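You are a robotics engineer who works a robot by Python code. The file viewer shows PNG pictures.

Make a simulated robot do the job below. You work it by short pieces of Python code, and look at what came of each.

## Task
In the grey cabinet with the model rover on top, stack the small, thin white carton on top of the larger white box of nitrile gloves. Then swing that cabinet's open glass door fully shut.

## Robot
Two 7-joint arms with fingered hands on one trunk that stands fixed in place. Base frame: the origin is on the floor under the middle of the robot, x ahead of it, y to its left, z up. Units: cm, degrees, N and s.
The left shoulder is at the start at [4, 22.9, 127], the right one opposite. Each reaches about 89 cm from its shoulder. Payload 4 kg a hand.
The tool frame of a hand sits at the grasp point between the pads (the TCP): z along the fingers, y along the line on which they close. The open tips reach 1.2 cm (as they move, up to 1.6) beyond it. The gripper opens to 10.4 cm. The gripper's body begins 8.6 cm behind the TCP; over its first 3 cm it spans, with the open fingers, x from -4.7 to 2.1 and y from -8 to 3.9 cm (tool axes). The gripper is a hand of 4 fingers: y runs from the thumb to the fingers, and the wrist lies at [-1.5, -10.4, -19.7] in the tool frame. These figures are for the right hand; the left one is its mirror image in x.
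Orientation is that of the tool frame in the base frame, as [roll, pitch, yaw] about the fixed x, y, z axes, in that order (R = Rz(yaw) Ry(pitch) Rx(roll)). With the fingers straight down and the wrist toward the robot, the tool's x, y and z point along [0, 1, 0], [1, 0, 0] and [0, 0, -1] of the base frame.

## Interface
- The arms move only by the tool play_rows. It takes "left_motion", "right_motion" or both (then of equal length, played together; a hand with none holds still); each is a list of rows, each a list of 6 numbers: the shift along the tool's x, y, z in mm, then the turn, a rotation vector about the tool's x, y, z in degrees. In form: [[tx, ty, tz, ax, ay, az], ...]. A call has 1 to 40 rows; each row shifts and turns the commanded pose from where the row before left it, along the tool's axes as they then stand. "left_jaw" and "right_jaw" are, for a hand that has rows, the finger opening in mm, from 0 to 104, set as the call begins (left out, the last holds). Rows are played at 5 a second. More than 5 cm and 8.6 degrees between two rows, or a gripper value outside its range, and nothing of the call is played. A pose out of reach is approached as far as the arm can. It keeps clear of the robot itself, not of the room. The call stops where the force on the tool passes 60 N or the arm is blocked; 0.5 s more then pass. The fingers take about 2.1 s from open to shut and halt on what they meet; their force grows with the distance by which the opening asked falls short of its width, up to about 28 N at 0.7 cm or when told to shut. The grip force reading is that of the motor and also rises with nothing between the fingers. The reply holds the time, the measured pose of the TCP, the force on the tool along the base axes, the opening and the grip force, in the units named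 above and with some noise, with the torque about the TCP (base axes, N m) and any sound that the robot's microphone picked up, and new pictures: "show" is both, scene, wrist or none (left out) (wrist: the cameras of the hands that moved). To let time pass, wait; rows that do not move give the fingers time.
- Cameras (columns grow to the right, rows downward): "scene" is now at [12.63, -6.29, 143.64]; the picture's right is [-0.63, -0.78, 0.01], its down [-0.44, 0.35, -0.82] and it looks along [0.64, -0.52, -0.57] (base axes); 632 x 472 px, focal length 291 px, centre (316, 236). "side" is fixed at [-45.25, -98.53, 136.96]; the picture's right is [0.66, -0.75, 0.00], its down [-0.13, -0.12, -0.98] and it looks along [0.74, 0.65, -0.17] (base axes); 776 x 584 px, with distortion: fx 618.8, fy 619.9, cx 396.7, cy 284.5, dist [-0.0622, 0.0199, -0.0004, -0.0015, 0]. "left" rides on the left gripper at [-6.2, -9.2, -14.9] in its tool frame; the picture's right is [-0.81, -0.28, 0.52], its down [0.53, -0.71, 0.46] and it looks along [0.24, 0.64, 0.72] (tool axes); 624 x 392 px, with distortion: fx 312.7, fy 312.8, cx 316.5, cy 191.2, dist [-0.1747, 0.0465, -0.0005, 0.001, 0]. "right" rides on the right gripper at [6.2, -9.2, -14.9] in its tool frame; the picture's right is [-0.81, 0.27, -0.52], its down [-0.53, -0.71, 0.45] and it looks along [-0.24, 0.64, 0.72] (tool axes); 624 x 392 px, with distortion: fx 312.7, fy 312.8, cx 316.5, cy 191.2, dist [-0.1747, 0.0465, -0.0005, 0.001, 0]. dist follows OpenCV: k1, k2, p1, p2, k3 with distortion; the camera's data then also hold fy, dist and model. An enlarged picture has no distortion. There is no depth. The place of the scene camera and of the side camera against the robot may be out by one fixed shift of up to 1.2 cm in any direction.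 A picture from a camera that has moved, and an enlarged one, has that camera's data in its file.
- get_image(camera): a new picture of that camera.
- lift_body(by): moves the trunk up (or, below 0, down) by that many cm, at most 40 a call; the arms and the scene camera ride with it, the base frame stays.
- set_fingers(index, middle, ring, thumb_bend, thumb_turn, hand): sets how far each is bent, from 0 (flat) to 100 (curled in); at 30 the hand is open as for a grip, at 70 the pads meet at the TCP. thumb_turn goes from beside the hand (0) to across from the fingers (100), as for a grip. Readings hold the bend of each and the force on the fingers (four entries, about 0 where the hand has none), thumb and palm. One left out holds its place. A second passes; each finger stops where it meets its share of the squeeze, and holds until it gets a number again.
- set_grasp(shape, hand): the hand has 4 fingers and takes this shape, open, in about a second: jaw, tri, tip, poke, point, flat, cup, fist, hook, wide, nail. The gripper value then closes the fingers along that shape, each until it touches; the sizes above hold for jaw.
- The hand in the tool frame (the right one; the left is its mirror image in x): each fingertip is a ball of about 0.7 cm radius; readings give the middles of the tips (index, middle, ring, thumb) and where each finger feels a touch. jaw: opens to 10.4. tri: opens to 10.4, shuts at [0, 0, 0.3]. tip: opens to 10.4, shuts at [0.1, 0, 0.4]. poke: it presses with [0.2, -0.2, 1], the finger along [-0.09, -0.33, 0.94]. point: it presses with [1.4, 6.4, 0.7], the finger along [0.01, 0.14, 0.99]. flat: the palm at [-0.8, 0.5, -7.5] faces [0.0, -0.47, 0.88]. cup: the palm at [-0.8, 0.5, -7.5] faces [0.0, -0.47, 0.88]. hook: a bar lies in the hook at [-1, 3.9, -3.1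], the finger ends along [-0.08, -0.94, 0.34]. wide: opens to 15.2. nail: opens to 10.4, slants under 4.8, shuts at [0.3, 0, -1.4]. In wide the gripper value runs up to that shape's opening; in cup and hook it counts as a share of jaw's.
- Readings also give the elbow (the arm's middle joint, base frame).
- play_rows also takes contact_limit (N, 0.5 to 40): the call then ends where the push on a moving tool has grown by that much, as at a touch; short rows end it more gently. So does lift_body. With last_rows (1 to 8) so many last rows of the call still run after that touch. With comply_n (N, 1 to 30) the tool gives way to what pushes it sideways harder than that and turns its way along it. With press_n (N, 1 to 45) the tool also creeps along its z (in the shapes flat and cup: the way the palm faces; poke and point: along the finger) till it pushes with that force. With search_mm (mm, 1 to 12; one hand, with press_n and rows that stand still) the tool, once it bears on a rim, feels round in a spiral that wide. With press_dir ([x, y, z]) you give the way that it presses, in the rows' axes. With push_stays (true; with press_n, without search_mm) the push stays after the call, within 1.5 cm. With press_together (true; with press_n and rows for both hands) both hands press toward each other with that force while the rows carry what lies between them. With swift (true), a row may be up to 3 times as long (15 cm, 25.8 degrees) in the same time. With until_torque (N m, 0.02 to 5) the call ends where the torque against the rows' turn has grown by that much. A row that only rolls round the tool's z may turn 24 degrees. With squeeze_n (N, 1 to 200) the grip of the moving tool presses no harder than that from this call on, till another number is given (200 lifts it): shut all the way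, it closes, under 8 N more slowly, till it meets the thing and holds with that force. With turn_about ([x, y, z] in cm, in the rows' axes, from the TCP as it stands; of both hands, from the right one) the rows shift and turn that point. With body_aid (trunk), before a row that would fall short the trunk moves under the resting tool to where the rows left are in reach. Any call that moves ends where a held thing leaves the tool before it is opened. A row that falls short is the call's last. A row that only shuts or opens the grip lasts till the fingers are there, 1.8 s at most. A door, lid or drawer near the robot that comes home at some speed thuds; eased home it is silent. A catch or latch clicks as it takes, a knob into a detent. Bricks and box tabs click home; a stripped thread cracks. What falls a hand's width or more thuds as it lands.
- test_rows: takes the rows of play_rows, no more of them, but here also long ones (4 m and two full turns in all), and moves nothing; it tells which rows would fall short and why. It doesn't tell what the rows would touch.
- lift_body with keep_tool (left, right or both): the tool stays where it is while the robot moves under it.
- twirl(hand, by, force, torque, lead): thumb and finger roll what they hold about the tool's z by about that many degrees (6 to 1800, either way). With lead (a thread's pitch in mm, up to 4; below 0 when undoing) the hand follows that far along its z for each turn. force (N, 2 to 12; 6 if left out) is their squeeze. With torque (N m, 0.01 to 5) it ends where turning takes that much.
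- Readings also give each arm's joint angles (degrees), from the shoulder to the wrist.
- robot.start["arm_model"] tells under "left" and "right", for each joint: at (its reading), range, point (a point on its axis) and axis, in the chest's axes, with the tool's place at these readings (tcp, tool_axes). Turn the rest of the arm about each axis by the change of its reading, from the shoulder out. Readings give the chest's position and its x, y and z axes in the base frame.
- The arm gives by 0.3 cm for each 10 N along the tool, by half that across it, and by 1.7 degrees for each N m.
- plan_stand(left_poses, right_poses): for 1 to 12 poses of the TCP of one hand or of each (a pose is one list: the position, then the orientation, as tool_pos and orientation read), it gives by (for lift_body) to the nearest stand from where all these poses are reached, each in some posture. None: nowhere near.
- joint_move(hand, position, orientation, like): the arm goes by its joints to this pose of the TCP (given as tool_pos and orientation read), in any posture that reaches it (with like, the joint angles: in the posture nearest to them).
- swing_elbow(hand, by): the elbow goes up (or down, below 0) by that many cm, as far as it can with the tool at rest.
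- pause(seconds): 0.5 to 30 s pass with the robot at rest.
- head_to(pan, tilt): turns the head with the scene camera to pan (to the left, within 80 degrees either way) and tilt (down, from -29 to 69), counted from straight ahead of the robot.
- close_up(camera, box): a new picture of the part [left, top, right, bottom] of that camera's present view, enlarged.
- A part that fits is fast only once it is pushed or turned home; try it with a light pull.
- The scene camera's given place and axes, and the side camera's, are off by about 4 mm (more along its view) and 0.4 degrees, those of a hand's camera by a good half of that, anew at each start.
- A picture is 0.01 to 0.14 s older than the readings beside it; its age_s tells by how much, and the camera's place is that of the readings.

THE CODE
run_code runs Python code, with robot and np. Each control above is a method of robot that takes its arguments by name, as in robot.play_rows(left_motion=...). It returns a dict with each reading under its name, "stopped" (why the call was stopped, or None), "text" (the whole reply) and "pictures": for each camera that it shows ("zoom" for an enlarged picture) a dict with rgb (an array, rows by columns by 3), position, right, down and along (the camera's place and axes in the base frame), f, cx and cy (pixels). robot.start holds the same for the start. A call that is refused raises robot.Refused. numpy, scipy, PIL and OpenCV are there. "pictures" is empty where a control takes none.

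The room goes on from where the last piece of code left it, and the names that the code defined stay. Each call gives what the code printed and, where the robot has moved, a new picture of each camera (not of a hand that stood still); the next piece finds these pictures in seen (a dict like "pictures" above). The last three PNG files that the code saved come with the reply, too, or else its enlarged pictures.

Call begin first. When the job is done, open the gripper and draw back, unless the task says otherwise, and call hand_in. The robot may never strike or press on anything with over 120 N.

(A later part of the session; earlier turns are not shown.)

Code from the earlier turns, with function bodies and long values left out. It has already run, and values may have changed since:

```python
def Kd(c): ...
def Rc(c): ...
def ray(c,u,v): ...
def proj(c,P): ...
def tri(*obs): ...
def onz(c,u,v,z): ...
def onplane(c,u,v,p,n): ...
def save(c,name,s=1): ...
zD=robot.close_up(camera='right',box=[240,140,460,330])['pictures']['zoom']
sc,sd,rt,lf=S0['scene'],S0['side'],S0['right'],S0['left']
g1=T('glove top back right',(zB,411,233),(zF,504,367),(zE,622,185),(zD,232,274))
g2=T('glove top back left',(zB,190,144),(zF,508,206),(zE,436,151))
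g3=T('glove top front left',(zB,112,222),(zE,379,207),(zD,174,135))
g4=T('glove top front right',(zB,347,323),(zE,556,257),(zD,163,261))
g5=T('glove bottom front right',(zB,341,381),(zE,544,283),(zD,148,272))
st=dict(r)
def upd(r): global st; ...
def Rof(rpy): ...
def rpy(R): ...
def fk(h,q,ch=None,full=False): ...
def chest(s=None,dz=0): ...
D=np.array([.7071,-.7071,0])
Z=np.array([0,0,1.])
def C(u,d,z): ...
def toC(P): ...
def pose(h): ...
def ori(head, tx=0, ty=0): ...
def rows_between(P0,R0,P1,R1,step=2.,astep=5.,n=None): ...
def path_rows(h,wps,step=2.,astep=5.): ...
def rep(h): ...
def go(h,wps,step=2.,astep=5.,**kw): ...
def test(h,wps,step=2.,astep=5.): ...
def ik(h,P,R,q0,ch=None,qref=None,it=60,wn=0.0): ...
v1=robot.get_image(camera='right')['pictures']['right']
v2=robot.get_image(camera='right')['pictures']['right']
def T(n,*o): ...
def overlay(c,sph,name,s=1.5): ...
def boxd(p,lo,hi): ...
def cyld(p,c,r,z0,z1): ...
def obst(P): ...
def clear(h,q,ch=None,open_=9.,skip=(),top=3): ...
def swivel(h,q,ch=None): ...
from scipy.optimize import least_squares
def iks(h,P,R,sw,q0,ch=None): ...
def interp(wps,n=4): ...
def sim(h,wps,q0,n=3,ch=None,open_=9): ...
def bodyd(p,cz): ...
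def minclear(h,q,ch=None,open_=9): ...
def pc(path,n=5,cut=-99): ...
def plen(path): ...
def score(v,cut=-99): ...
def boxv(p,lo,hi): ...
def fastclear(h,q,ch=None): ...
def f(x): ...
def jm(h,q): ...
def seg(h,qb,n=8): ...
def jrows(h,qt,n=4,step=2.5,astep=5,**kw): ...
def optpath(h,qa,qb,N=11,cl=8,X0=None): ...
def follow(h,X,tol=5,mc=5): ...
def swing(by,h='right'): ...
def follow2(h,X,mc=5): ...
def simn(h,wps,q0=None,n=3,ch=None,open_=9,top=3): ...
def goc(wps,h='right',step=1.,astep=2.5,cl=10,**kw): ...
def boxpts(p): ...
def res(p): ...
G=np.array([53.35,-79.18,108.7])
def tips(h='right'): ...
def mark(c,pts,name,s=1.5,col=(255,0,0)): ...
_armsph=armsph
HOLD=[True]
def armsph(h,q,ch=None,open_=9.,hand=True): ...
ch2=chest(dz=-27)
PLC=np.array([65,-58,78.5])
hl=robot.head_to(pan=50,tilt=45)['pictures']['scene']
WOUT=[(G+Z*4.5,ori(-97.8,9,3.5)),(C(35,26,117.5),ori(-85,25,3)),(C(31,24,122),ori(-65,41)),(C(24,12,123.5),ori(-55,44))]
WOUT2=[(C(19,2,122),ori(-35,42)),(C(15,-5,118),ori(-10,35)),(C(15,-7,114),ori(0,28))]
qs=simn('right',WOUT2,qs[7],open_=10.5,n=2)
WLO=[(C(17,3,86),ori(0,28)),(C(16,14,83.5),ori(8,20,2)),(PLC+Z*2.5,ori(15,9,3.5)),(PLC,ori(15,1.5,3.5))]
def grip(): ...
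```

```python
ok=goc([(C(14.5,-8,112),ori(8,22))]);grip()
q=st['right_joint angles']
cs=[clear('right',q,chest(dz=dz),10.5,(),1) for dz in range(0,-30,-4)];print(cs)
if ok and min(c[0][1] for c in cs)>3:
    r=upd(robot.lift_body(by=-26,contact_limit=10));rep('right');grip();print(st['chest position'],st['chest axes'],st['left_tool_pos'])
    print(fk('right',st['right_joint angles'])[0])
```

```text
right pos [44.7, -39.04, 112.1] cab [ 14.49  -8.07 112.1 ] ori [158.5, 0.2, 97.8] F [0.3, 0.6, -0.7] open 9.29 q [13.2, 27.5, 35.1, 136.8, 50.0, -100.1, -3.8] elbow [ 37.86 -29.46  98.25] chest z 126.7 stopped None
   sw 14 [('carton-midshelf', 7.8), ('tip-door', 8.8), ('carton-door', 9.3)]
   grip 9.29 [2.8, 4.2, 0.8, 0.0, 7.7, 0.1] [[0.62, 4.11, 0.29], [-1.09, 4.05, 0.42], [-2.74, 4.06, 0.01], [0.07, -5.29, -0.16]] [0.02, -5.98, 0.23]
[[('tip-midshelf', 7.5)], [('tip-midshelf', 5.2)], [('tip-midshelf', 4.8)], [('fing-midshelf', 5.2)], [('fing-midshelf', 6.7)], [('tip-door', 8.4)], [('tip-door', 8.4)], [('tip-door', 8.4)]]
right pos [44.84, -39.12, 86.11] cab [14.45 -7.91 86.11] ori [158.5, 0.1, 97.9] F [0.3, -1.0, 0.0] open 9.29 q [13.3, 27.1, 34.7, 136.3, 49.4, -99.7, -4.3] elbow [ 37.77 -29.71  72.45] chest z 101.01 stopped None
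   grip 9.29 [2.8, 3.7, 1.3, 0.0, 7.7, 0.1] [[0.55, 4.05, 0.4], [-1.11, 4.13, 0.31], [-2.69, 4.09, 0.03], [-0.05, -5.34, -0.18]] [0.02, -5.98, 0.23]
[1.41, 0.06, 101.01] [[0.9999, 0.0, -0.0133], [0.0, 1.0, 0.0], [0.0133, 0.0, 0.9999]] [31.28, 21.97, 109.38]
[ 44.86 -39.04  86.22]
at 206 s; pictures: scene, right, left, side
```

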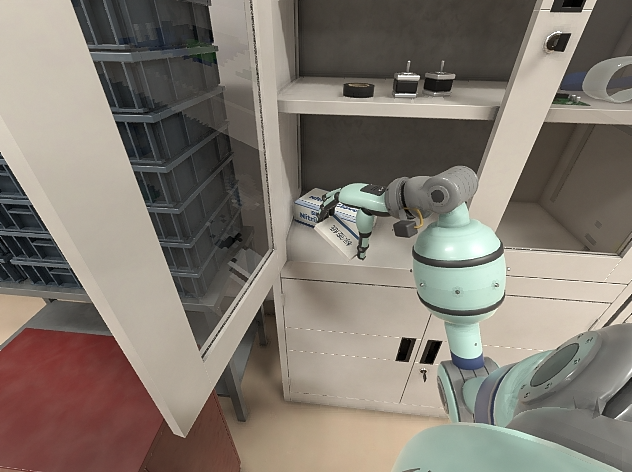

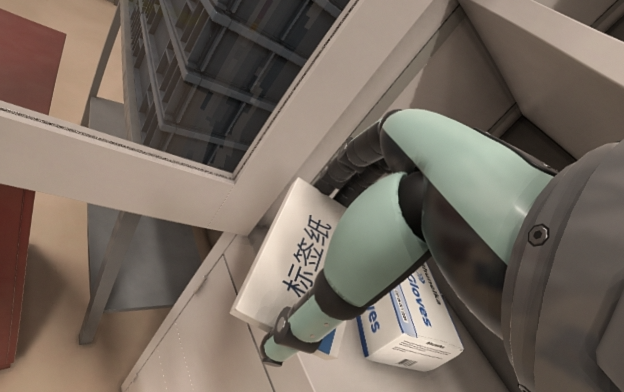

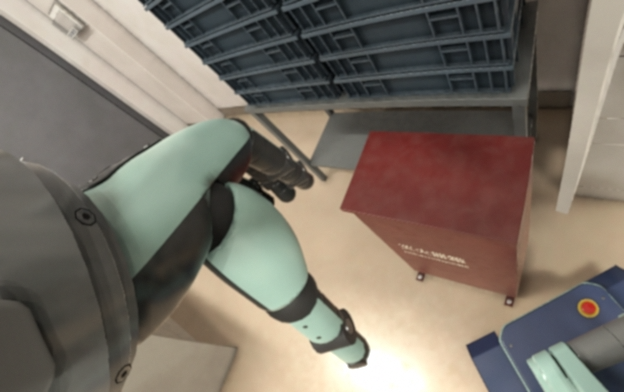

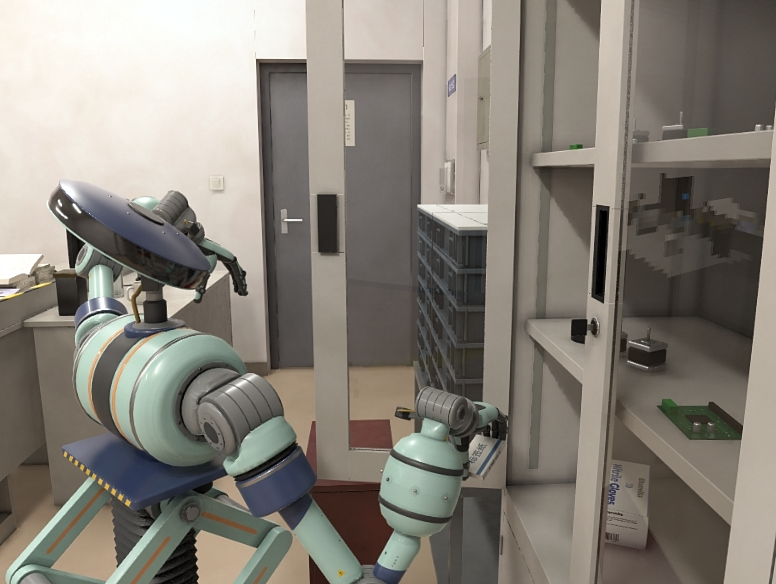

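```python
g6=robot.close_up(camera='right',box=[320,250,520,390])['pictures']['zoom']
ok=goc([(C(20,-1,86),ori(-30,18)),(C(25,2,86),ori(-68,14))],step=1.2,astep=3);grip()
g7f=robot.get_image(camera='right')['pictures']['right']
pp=proj(g7f,[g1,g2,g3,g4,g5]);print(pp)
b=[int(max(0,pp[:,0].min()-25)),int(max(0,pp[:,1].min()-25)),int(min(624,pp[:,0].max()+25)),int(min(392,pp[:,1].max()+25))]
g7=robot.close_up(camera='right',box=b)['pictures']['zoom']
g8=robot.close_up(camera='scene',box=[275,170,395,260])['pictures']['zoom']
```

```text
right pos [45.85, -47.93, 86.32] cab [19.96 -0.97 86.32] ori [161.8, -0.1, 60.1] F [-0.6, 0.6, -0.2] open 9.29 q [17.0, 30.2, 26.9, 133.7, 15.5, -105.0, 15.7] elbow [ 37.12 -27.21  74.  ] chest z 101.01 stopped None
   sw 18 [('palm-midshelf', 10.1), ('flange-midshelf', 12.2), ('palm-m1', 13.6)]
right pos [44.29, -53.63, 85.75] cab [25.09  1.96 85.75] ori [166.3, 0.1, 22.2] F [-0.3, -0.1, 0.7] open 9.29 q [28.7, 24.5, 19.7, 123.8, -23.5, -116.5, 23.6] elbow [ 30.43 -25.3   75.16] chest z 100.78 stopped None
   sw 11 [('palm-midshelf', 8.2), ('flange-midshelf', 8.9), ('fing-rdoor', 9.7)]
   grip 9.29 [2.4, 4.1, 1.4, 0.0, 7.8, 0.0] [[0.54, 4.14, 0.4], [-1.02, 3.95, 0.45], [-2.7, 4.05, -0.01], [-0.04, -5.34, -0.24]] [0.02, -6.03, 0.12]
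[[240.12 140.55]
 [ 89.6   31.45]
 [-22.01  59.33]
 [184.66 203.31]
 [165.56 238.78]]
at 213 s; pictures: scene, right, side, 159_zoom.png, 163_zoom.png, 164_zoom.png
```

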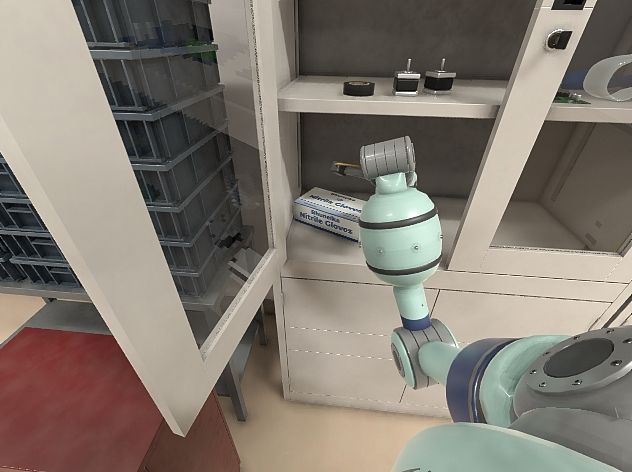

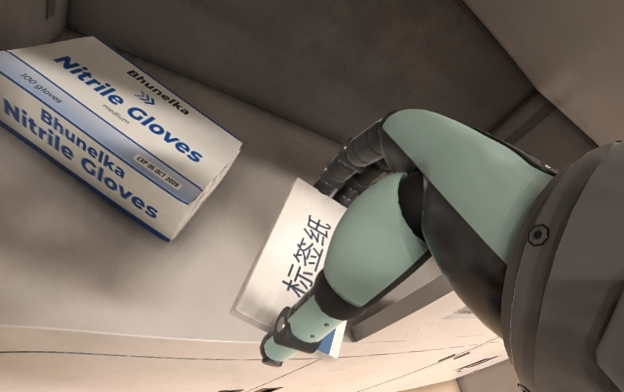

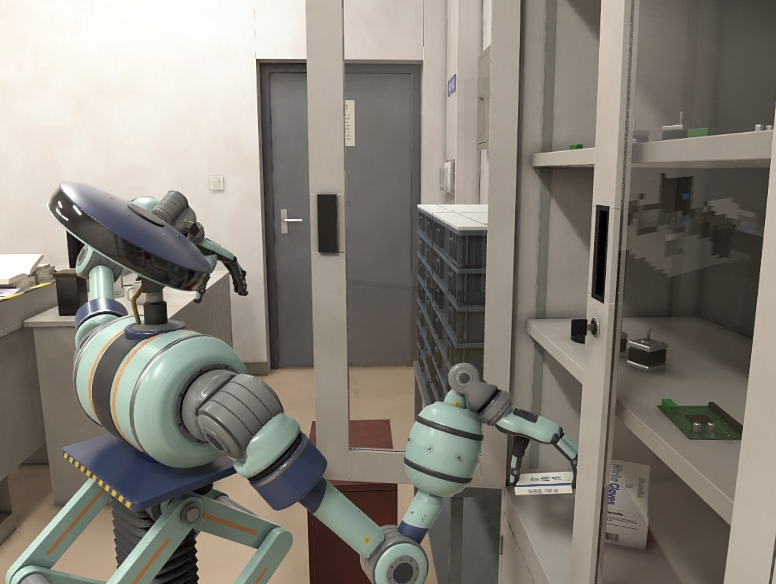

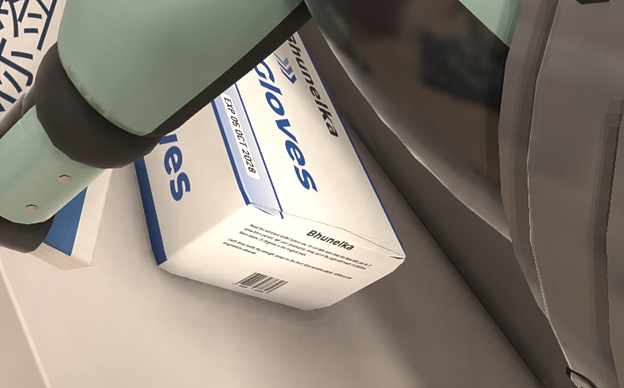

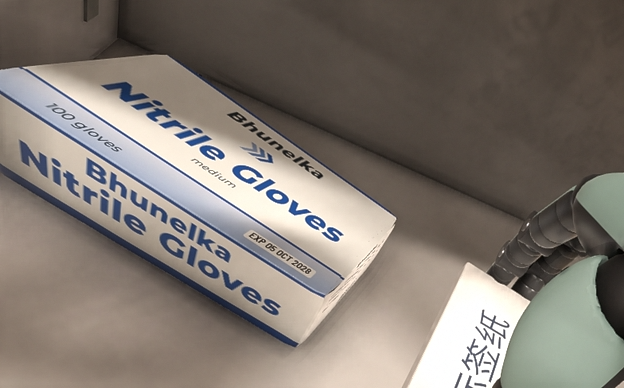

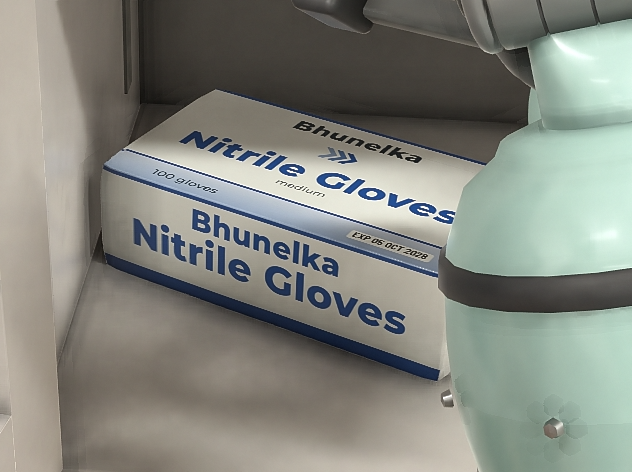

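```python
obs=[(g6,'FR',248,204),(g6,'BR',406,258),(g6,'FRb',159,267),(g7,'BL',166,54),(g7,'BR',396,218),(g7,'FR',325,297),(g7,'FRb',297,347),
(zD,'FL',174,135),(zD,'FR',163,261),(zD,'BR',232,274),(zD,'FRb',148,272),(v1,'FR',155,293),(v1,'BR',189,256),(v1,'FRb',146,306),(v1,'FL',68,219)]
s=least_squares(res,[66,-57.7,77,-162,21.5,11.7,7]);GB=s.x;print(GB,np.abs(s.fun).max(),np.sqrt((s.fun**2).mean()))
mark(g8,list(boxpts(GB).values()),'a.png');mark(g7,list(boxpts(GB).values()),'b.png')
for u,v in ((278,110),(400,116),(495,120)): print('mid shelf lower edge',toC(onplane(seen['scene'],u,v,C(0,3.3,0),D)))
for u,v in ((278,98),(400,103),(498,107)): print('mid shelf upper edge',toC(onplane(seen['scene'],u,v,C(0,3.3,0),D)))
hd=GB[3]+180
RP=ori(hd,1.8,3.6)
PLC=np.array([GB[0],GB[1],GB[2]+1.1])+RP[:,0]*0.3+RP[:,1]*(0.6-1.0)
print(PLC,toC(PLC),hd)
WLO=[(C(18,5,85),ori(-30,24)),(C(14.5,14,82.5),ori(0,19,2)),(PLC+Z*2.3,ori(hd,9,3.6)),(PLC+Z*.9,RP),(PLC,RP)]
q2=simn('right',WLO,open_=10.5,n=2)
print(test('right',WLO))
```

```text
[  65.44  -57.64   77.56 -161.38   20.93   11.54    6.2 ] 0.18897530120559855 0.04902047636210623
mid shelf lower edge [  1.03   3.3  105.62]
mid shelf lower edge [ 23.64   3.3  105.26]
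mid shelf lower edge [ 40.29   3.3  105.11]
mid shelf upper edge [  1.17   3.3  107.69]
mid shelf upper edge [ 23.27   3.3  107.45]
mid shelf upper edge [ 40.05   3.3  107.26]
[ 64.97 -57.49  78.67] [13.2  19.31 78.67] 18.619868977766913
[21.5  3.5 85.5] sw 9 [  25.   22.   23.  126.   -9. -104.   16.] 0.0 [('palm-midshelf', 8.8), ('flange-midshelf', 9.6), ('cam-door', 11.8)]
[18.  5. 85.] sw 9 [ 21.  23.  27. 124.   8. -91.   7.] 0.0 [('palm-midshelf', 9.1), ('flange-midshelf', 9.5), ('tip-bottom', 11.4)]
[16.2  9.5 83.8] sw 10 [ 25.  28.  29. 109.  26. -85.  -5.] 0.0 [('flange-midshelf', 6.5), ('wrist-midshelf', 6.7), ('palm-midshelf', 8.6)]
[14.5 14.  82.5] sw 10 [ 33.  34.  26.  89.  41. -82. -22.] 0.0 [('wrist-midshelf', 3.8), ('fore-rdoor', 5.7), ('wrist-m1', 6.7)]
[13.9 16.7 81.7] sw 11 [ 43.  38.  20.  71.  47. -84. -33.] 0.0 [('wrist-midshelf', 3.0), ('fore-rdoor', 4.5), ('wrist-m1', 5.0)]
[13.2 19.3 81. ] sw 9 [ 59.  40.  11.  46.  48. -85. -49.] 0.0 [('wrist-midshelf', 2.4), ('wrist-m1', 4.8), ('fore-midshelf', 5.0)]
[13.2 19.3 80.3] sw 10 [ 62.  40.   9.  42.  46. -86. -49.] 0.0 [('wrist-midshelf', 2.3), ('fore-midshelf', 4.5), ('wrist-m1', 4.9)]
[13.2 19.3 79.6] sw 11 [ 65.  40.   6.  38.  44. -86. -49.] 0.0 [('wrist-midshelf', 2.4), ('fore-midshelf', 4.0), ('wrist-m1', 5.3)]
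[13.2 19.3 79.1] sw 11 [ 65.  40.   6.  38.  44. -85. -49.] 0.0 [('wrist-midshelf', 2.8), ('fore-midshelf', 4.4), ('wrist-m1', 5.7)]
[13.2 19.3 78.7] sw 11 [ 64.  40.   6.  38.  44. -85. -49.] 0.0 [('wrist-midshelf', 3.3), ('fore-midshelf', 4.7), ('wrist-m1', 6.1)]
every row is in reach
right fingertips at the last pose, as now bent (base frame): [[69.2, -55.4, 78.4], [69.7, -57.0, 78.3], [70.2, -58.6, 78.6], [59.3, -59.4, 78.3]]
at 213 s; pictures: scene, side, a.png, b.png
```

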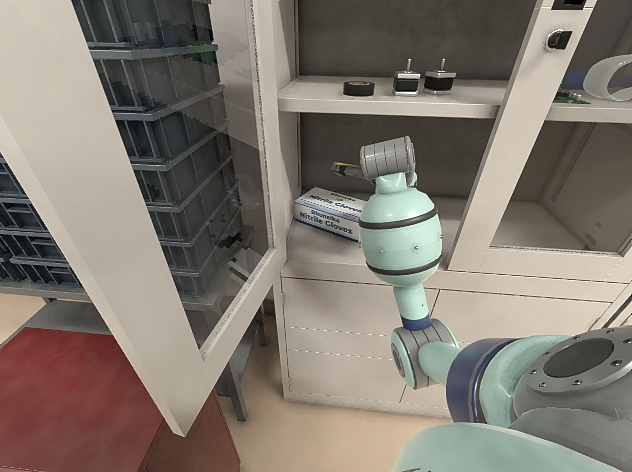

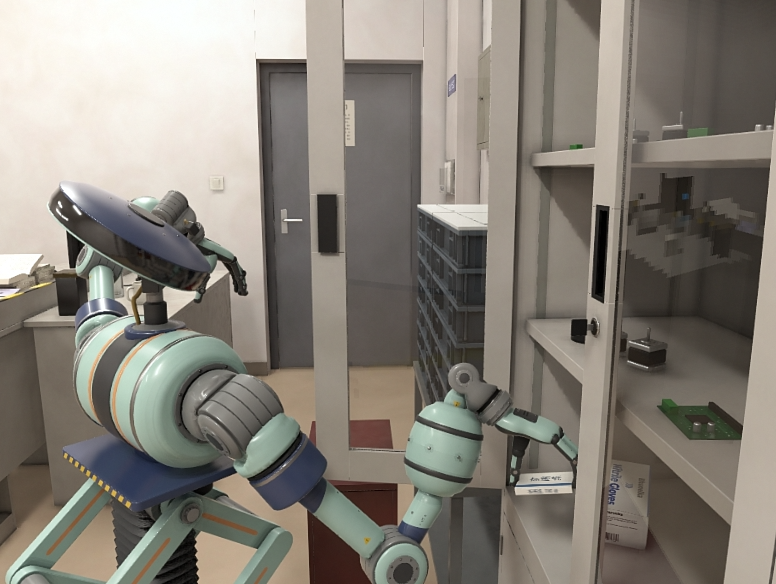

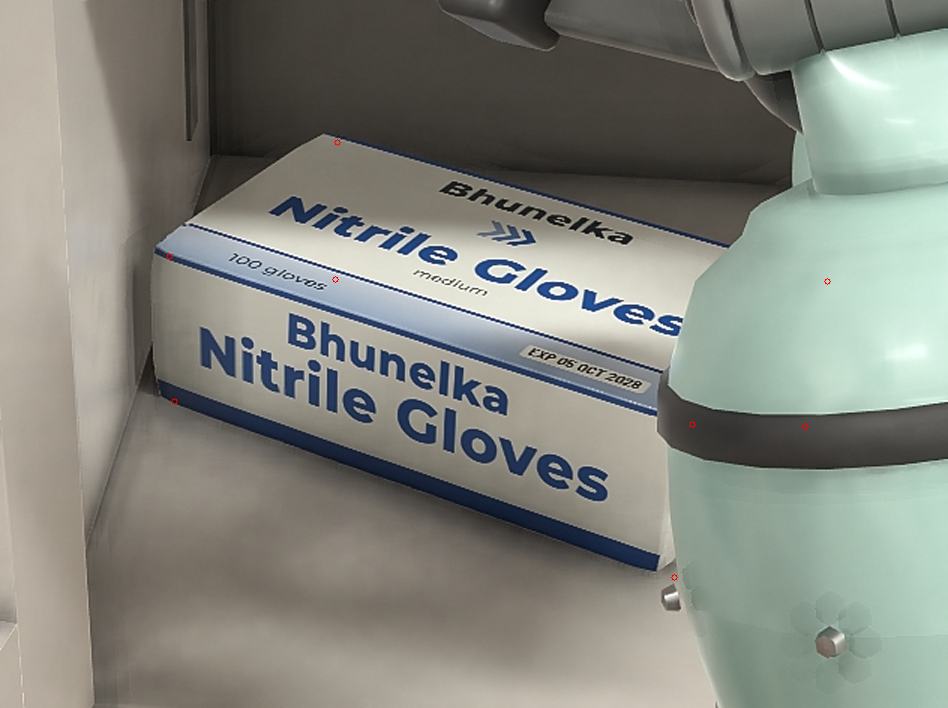

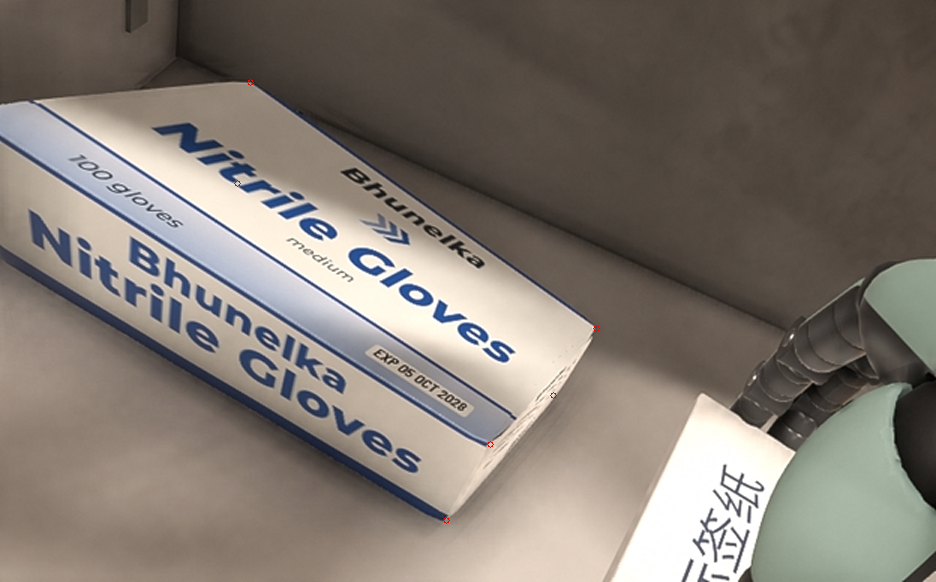

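```python
for wp in WLO[:3]:
    ok=goc([wp],step=.8,astep=2.5,cl=6);grip()
    if not ok or st['right_opening']<8.8: break
```

```text
right pos [51.44, -50.67, 84.92] cab [17.95  4.92 84.92] ori [155.7, 0.0, 59.8] F [-0.3, 0.6, 0.1] open 9.29 q [22.2, 20.7, 27.8, 124.2, 6.2, -91.2, 4.5] elbow [ 30.96 -28.51  72.41] chest z 100.76 stopped None
   sw 7 [('palm-midshelf', 9.1), ('flange-midshelf', 9.5), ('carton-bottom', 11.4)]
   grip 9.29 [2.4, 4.1, 1.3, 0.0, 7.6, 0.0] [[0.58, 4.07, 0.4], [-1.03, 4.12, 0.39], [-2.63, 4.14, 0.02], [0.0, -5.38, -0.23]] [0.02, -6.03, 0.12]
right pos [60.41, -54.7, 82.41] cab [14.45 14.11 82.41] ori [161.3, -1.8, 90.8] F [0.7, 0.1, -0.3] open 9.28 q [34.6, 32.2, 27.3, 88.3, 39.4, -83.2, -23.1] elbow [ 32.76 -21.53  78.91] chest z 100.76 stopped None
   sw 8 [('wrist-midshelf', 3.7), ('fore-rdoor', 6.1), ('wrist-m1', 6.4)]
   grip 9.28 [2.8, 3.7, 1.4, 0.0, 7.7, 0.1] [[0.53, 4.08, 0.32], [-1.12, 4.1, 0.43], [-2.76, 4.08, -0.08], [0.16, -5.35, -0.23]] [0.06, -5.98, 0.19]
right pos [64.83, -57.48, 81.0] cab [13.29 19.2  81.  ] ori [171.1, -3.8, 109.1] F [-0.2, 0.7, 0.3] open 9.28 q [60.1, 39.3, 13.5, 45.3, 46.2, -86.2, -49.2] elbow [ 30.52 -15.41  90.41] chest z 100.76 stopped None
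   sw 7 [('wrist-midshelf', 2.2), ('wrist-m1', 4.7), ('fore-midshelf', 4.8)]
   grip 9.28 [2.6, 3.7, 1.3, 0.1, 7.7, 0.0] [[0.65, 4.08, 0.41], [-1.08, 4.11, 0.41], [-2.77, 4.07, 0.01], [0.1, -5.36, -0.23]] [0.06, -5.98, 0.19]
at 224 s; pictures: scene, right, side
```

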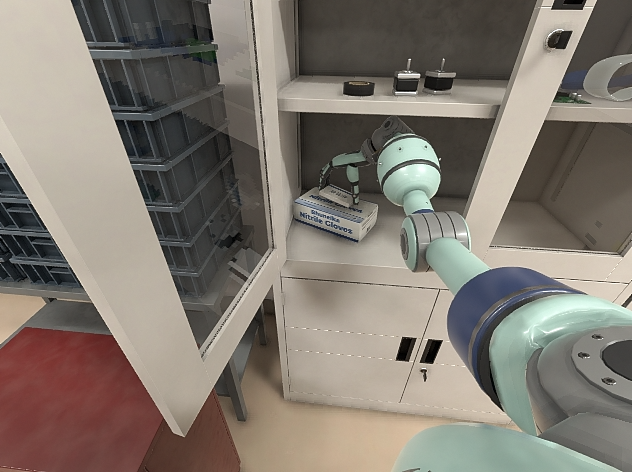

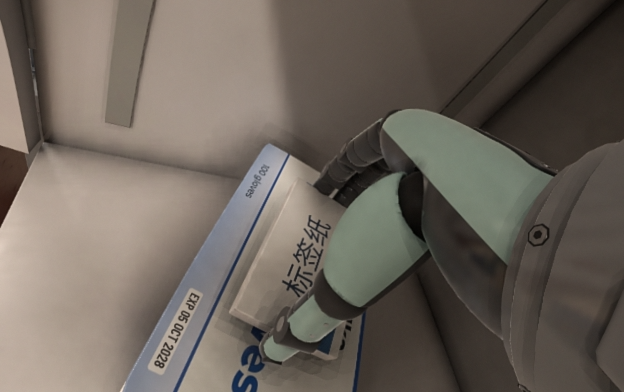

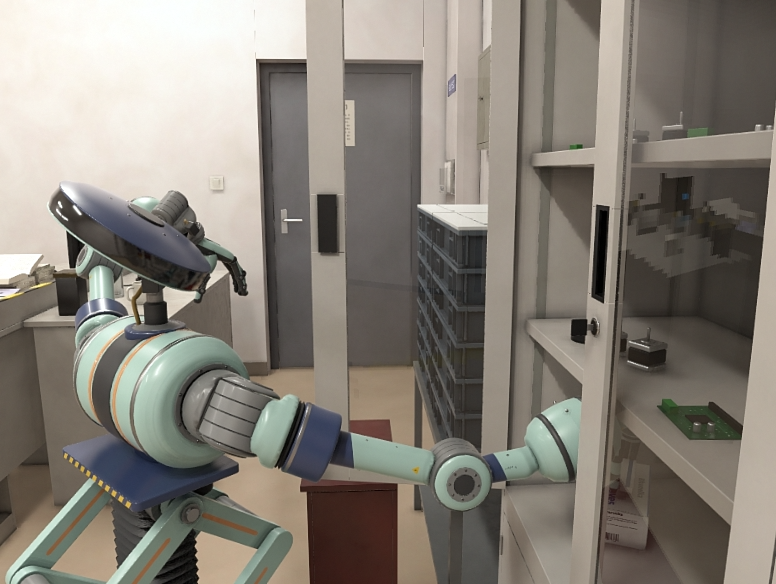

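```python
ok=goc([(PLC+Z*.8,RP)],step=.4,astep=1.5,cl=4);grip()
r=go('right',[(PLC-Z*.7,RP)],0.12,2,contact_limit=2.5);grip();print(tips())
a=robot.close_up(camera='scene',box=[285,140,405,250])
a=robot.close_up(camera='side',box=[590,440,690,560])
```

```text
right pos [65.13, -57.42, 79.65] cab [13.04 19.37 79.65] ori [178.1, -3.6, 109.1] F [-0.7, -0.9, -0.2] open 9.28 q [66.1, 38.9, 7.8, 36.6, 41.4, -85.8, -50.3] elbow [ 29.02 -14.64  92.36] chest z 100.76 stopped None
   sw 8 [('wrist-midshelf', 2.3), ('fore-midshelf', 3.9), ('wrist-m1', 5.3)]
   grip 9.28 [2.7, 3.8, 1.4, 0.0, 7.6, 0.1] [[0.6, 4.05, 0.41], [-1.11, 4.08, 0.38], [-2.69, 4.03, -0.01], [0.1, -5.28, -0.23]] [0.06, -5.98, 0.19]
right pos [64.99, -57.53, 78.89] cab [13.22 19.35 78.89] ori [178.2, -3.5, 109.0] F [-0.5, 1.3, 1.9] open 9.28 q [65.6, 38.9, 7.9, 36.3, 41.5, -85.3, -50.6] elbow [ 29.47 -14.96  92.53] chest z 100.76 stopped stopped in row 8 (right hand): the force on the tool changed by as much as was asked; the commanded pose now lies on the row's line, as far along as the tool got
   grip 9.28 [2.6, 3.4, 1.1, 0.0, 7.7, 0.0] [[0.56, 4.04, 0.32], [-1.16, 4.09, 0.41], [-2.72, 4.09, 0.03], [0.04, -5.35, -0.19]] [-0.09, -6.01, 0.15]
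[[ 69.14 -55.51  78.56]
 [ 69.67 -57.11  78.59]
 [ 70.17 -58.6   78.83]
 [ 59.34 -59.55  78.55]]
at 228 s; pictures: scene, right, side, 174_zoom.png, 175_zoom.png
```

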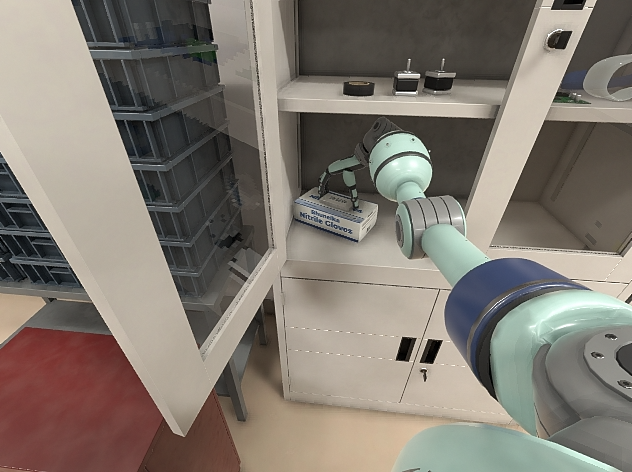

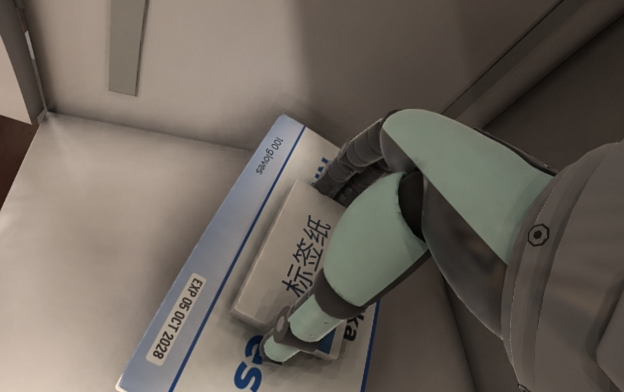

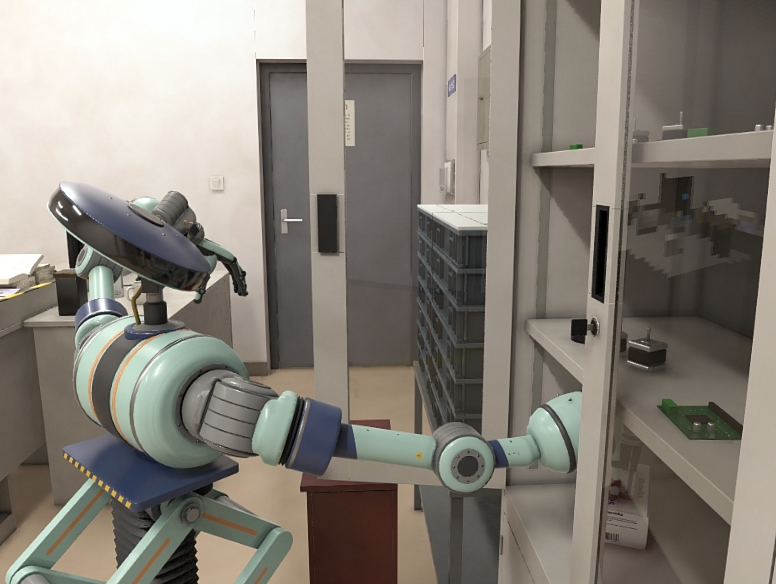

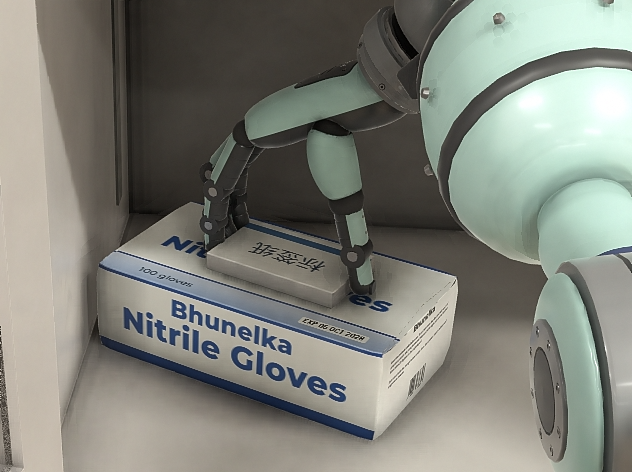

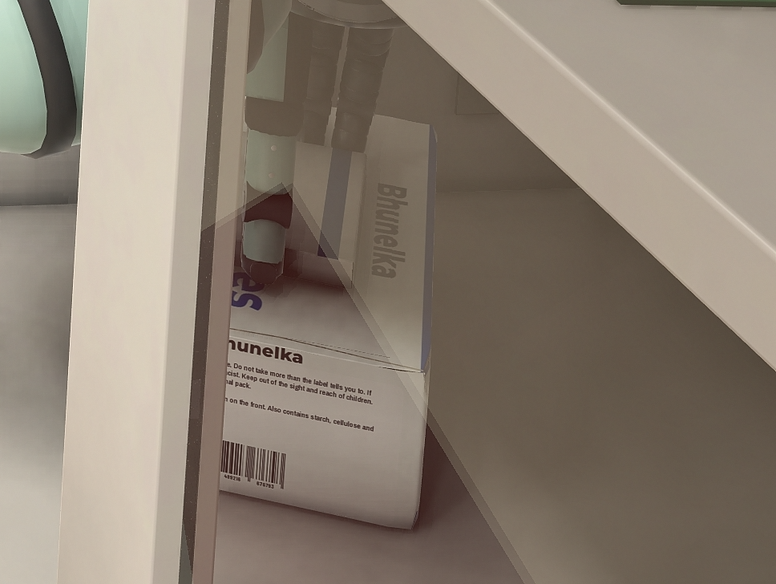

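```python
r=upd(robot.play_rows(right_motion=[[0]*6]*5,right_jaw=115));grip()
r=upd(robot.play_rows(right_motion=[[0]*6]*5,right_jaw=145));grip();print(tips())
HOLD[0]=False
a=robot.close_up(camera='scene',box=[285,140,405,250])
P,R=pose('right')
ok=goc([(P+Z*0.7,R),(P+Z*2.3,ori(hd,10,3.6))],step=.4,astep=1.5,cl=4);print(tips())
a=robot.close_up(camera='scene',box=[285,140,405,250])
```

```text
grip 11.33 [0.0, 0.0, 0.0, 0.2, 0.1, 0.1] [[0.56, 4.04, 0.32], [-1.16, 4.09, 0.41], [-2.72, 4.09, 0.03], [0.04, -5.35, -0.19]] [-0.05, -6.47, -0.06]
   grip 14.47 [0.0, 0.0, 0.0, 0.0, 0.0, 0.1] [[0.56, 4.04, 0.32], [-1.16, 4.09, 0.41], [-2.72, 4.09, 0.03], [0.04, -5.35, -0.19]] [0.04, -7.97, -1.21]
[[ 72.32 -54.52  80.3 ]
 [ 72.95 -56.04  80.06]
 [ 73.41 -57.64  80.4 ]
 [ 57.45 -60.15  79.79]]
right pos [65.0, -57.7, 79.66] cab [13.33 19.48 79.66] ori [178.0, -3.5, 109.0] F [0.2, -0.5, 0.1] open 14.47 q [66.3, 39.0, 7.8, 36.4, 41.4, -85.9, -50.4] elbow [ 29.44 -14.52  92.68] chest z 100.76 stopped None
   sw 8 [('wrist-midshelf', 2.1), ('fore-midshelf', 3.8), ('tip-lwall', 4.7)]
right pos [65.06, -57.34, 81.31] cab [13.03 19.27 81.31] ori [170.2, -3.5, 109.0] F [-0.2, -0.1, -0.4] open 14.47 q [59.5, 39.2, 13.9, 46.4, 46.5, -85.8, -48.9] elbow [ 30.65 -15.39  89.83] chest z 100.76 stopped None
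   sw 6 [('wrist-midshelf', 2.2), ('wrist-m1', 4.5), ('tip-lwall', 4.7)]
[[ 72.13 -54.47  83.8 ]
 [ 72.78 -56.    83.58]
 [ 73.18 -57.61  83.9 ]
 [ 57.42 -59.92  81.15]]
at 235 s; pictures: scene, right, side, 179_zoom.png, 182_zoom.png
```

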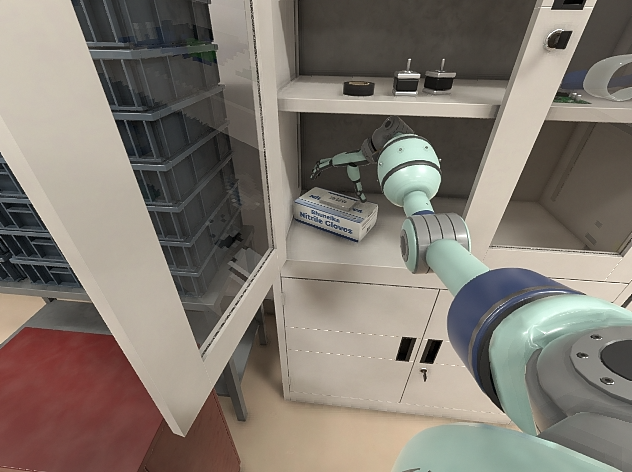

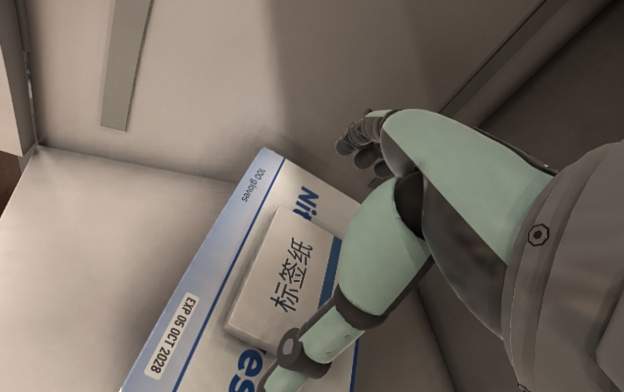

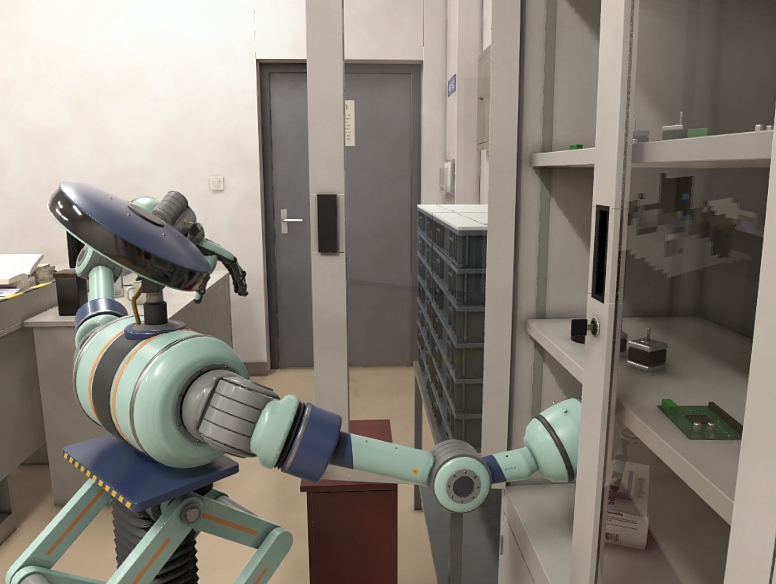

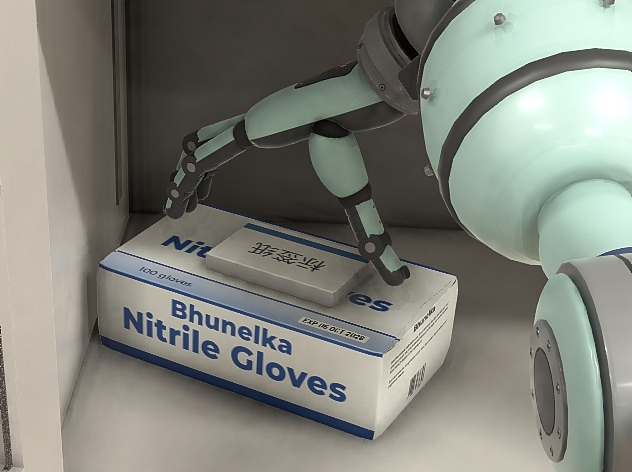

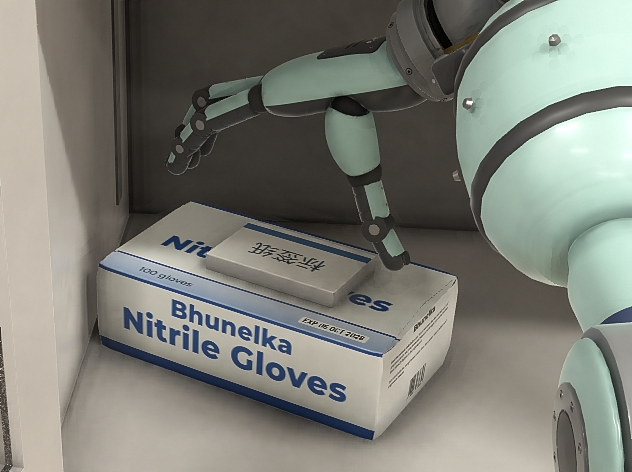

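```python
ok=goc([(C(15,14,83.5),ori(0,21,2))],step=.8,astep=2.5,cl=5)
if ok: ok=goc([(C(18,5,86),ori(-25,26))],step=1,astep=2.5,cl=5)
if ok:
    upd(robot.set_grasp(shape='fist',hand='right'))
    ok=goc([(C(20,-4,84),ori(-20,22))],step=1.2,astep=2.5,cl=6)
d1=robot.close_up(camera='right',box=[0,0,624,392])['pictures']['zoom']
```

```text
right pos [59.87, -54.97, 83.44] cab [15.03 13.92 83.44] ori [159.0, -2.0, 90.4] F [0.6, -0.1, 0.3] open 14.47 q [33.3, 32.8, 28.6, 89.9, 41.3, -82.2, -22.8] elbow [ 33.41 -21.6   78.74] chest z 100.76 stopped None
   sw 8 [('wrist-midshelf', 3.4), ('fore-rdoor', 5.5), ('flange-midshelf', 6.2)]
right pos [51.62, -50.66, 85.84] cab [17.81  5.04 85.84] ori [153.8, -0.1, 65.1] F [-0.3, -0.3, -0.6] open 14.47 q [21.1, 23.1, 29.6, 124.1, 13.7, -89.1, 2.5] elbow [ 32.77 -28.14  72.6 ] chest z 100.76 stopped None
   sw 9 [('palm-midshelf', 8.4), ('flange-midshelf', 9.0), ('tip-bottom', 11.4)]
right pos [43.69, -45.87, 84.02] cab [20.03 -3.95 84.02] ori [157.9, 0.1, 69.6] F [-0.7, 1.1, -1.3] open 9.63 q [11.7, 20.2, 35.9, 139.6, 21.6, -99.5, 1.9] elbow [ 35.07 -32.14  70.02] chest z 100.76 stopped None
   sw 9 [('palm-midshelf', 13.3), ('tip-bottom', 13.9), ('palm-rdoor', 15.1)]
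at 248 s; pictures: scene, right, side, 188_zoom.png
```

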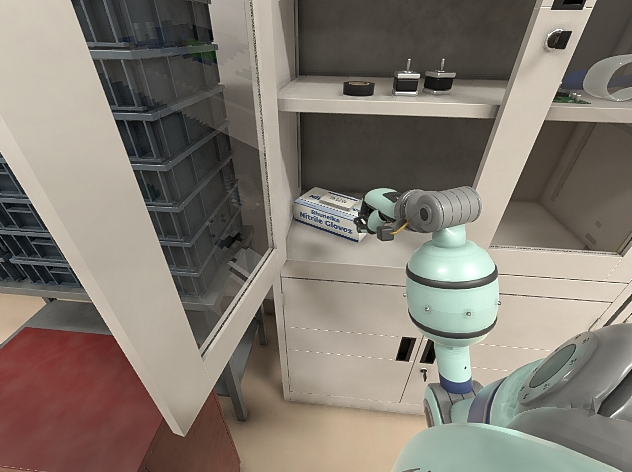

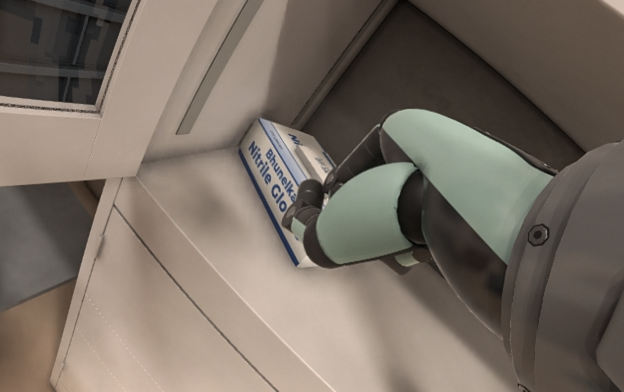

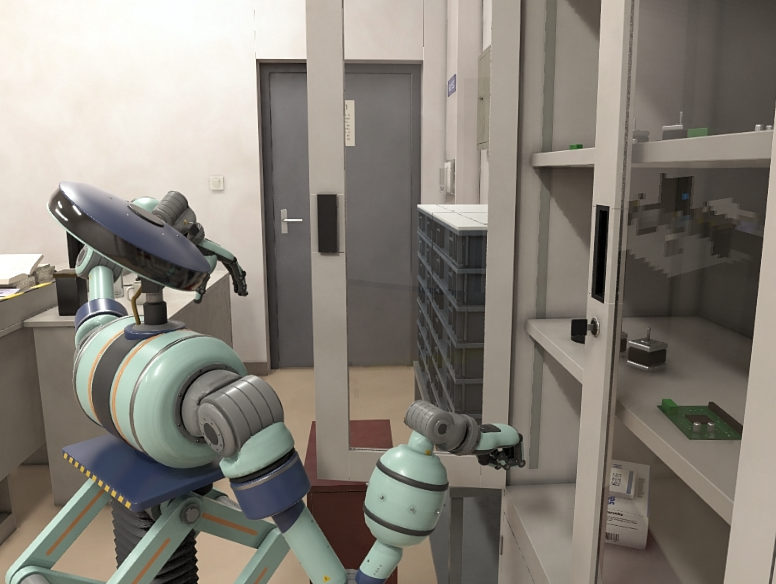

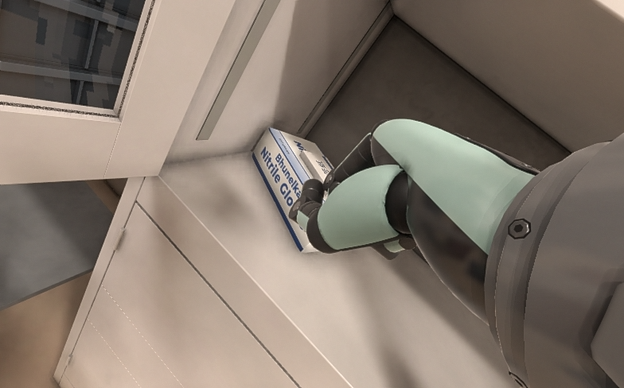

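```python
e1=robot.close_up(camera='scene',box=[150,230,330,450])['pictures']['zoom']
e2=robot.close_up(camera='left',box=[500,100,624,260])['pictures']['zoom']
e3=robot.close_up(camera='right',box=[0,60,220,260])['pictures']['zoom']
```

```text
at 248 s; pictures: 190_zoom.png, 191_zoom.png, 192_zoom.png
```

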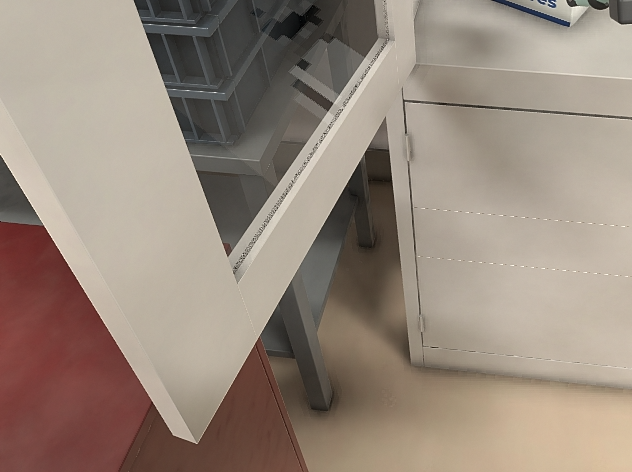

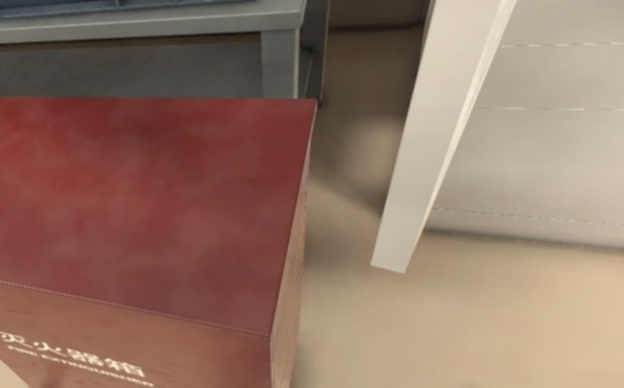

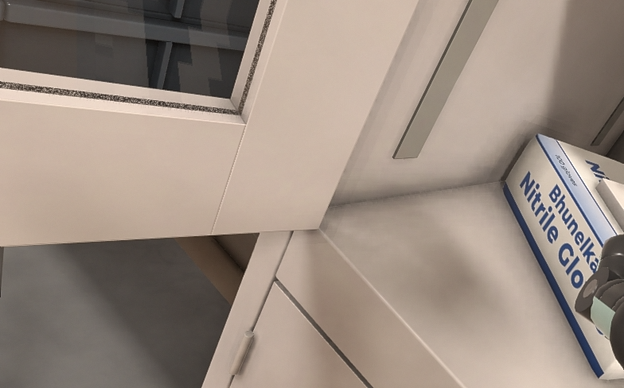

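```python
fi=T('free inner',(e2,404,273),(rt,67,233),(e1,197,444))
fo=T('free outer',(e2,370,264),(e1,173,434))
hi_=T('hinge inner',(e3,319,229),(sd,503,488),(e1,403,84))
for z in (71.3,71.6,72):
    print(z,onz(e2,404,273,z),onz(e2,370,264,z),onz(e3,319,229,z),onz(e3,0,247,z),onz(rt,67,233,z))
print('cab front edge',[toC(onz(e3,u,v,71.3)) for u,v in ((321,231),(462,386),(292,231),(260,232))])
print('cab front edge',[toC(onz(g7f,u,v,71.3)) for u,v in ((0,328),(250,342))])
print('right door corner',toC(onz(g7f,353,343,71.5)),toC(onz(v2,226,347,71.5)),toC(onz(v2,228,357,71.5)))
```

```text
free inner [36.86 -3.13 71.41] cab [ -5.36 -39.    71.41] [0.15 0.19 0.18]
free outer [38.68 -2.2  70.95] cab [ -7.3  -38.37  70.95] [0.08 0.08]
hinge inner [ 60.4  -35.03  70.59] cab [ 0.55  0.2  70.59] [1.3  0.96 1.48]
71.3 [37.   -3.07 71.3 ] [38.5  -2.03 71.3 ] [ 59.85 -36.29  71.3 ] [ 52.82 -26.38  71.3 ] [36.71 -3.03 71.3 ]
71.6 [36.92 -2.96 71.6 ] [38.41 -1.93 71.6 ] [ 59.49 -36.28  71.6 ] [ 52.55 -26.5   71.6 ] [36.64 -3.12 71.6 ]
72 [36.81 -2.81 72.  ] [38.29 -1.8  72.  ] [ 59.01 -36.26  72.  ] [ 52.2  -26.65  72.  ] [36.55 -3.25 72.  ]
cab front edge [array([ 2.01,  0.71, 71.3 ]), array([14.75,  0.71, 71.3 ]), array([ 1.62, -0.8 , 71.3 ]), array([ 1.29, -2.36, 71.3 ])]
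cab front edge [array([ 9.37,  0.75, 71.3 ]), array([27.69,  0.9 , 71.3 ])]
right door corner [40.13  0.75 71.5 ] [40.98  3.04 71.5 ] [40.96  0.98 71.5 ]
at 248 s; pictures: none, as the robot has not moved
```

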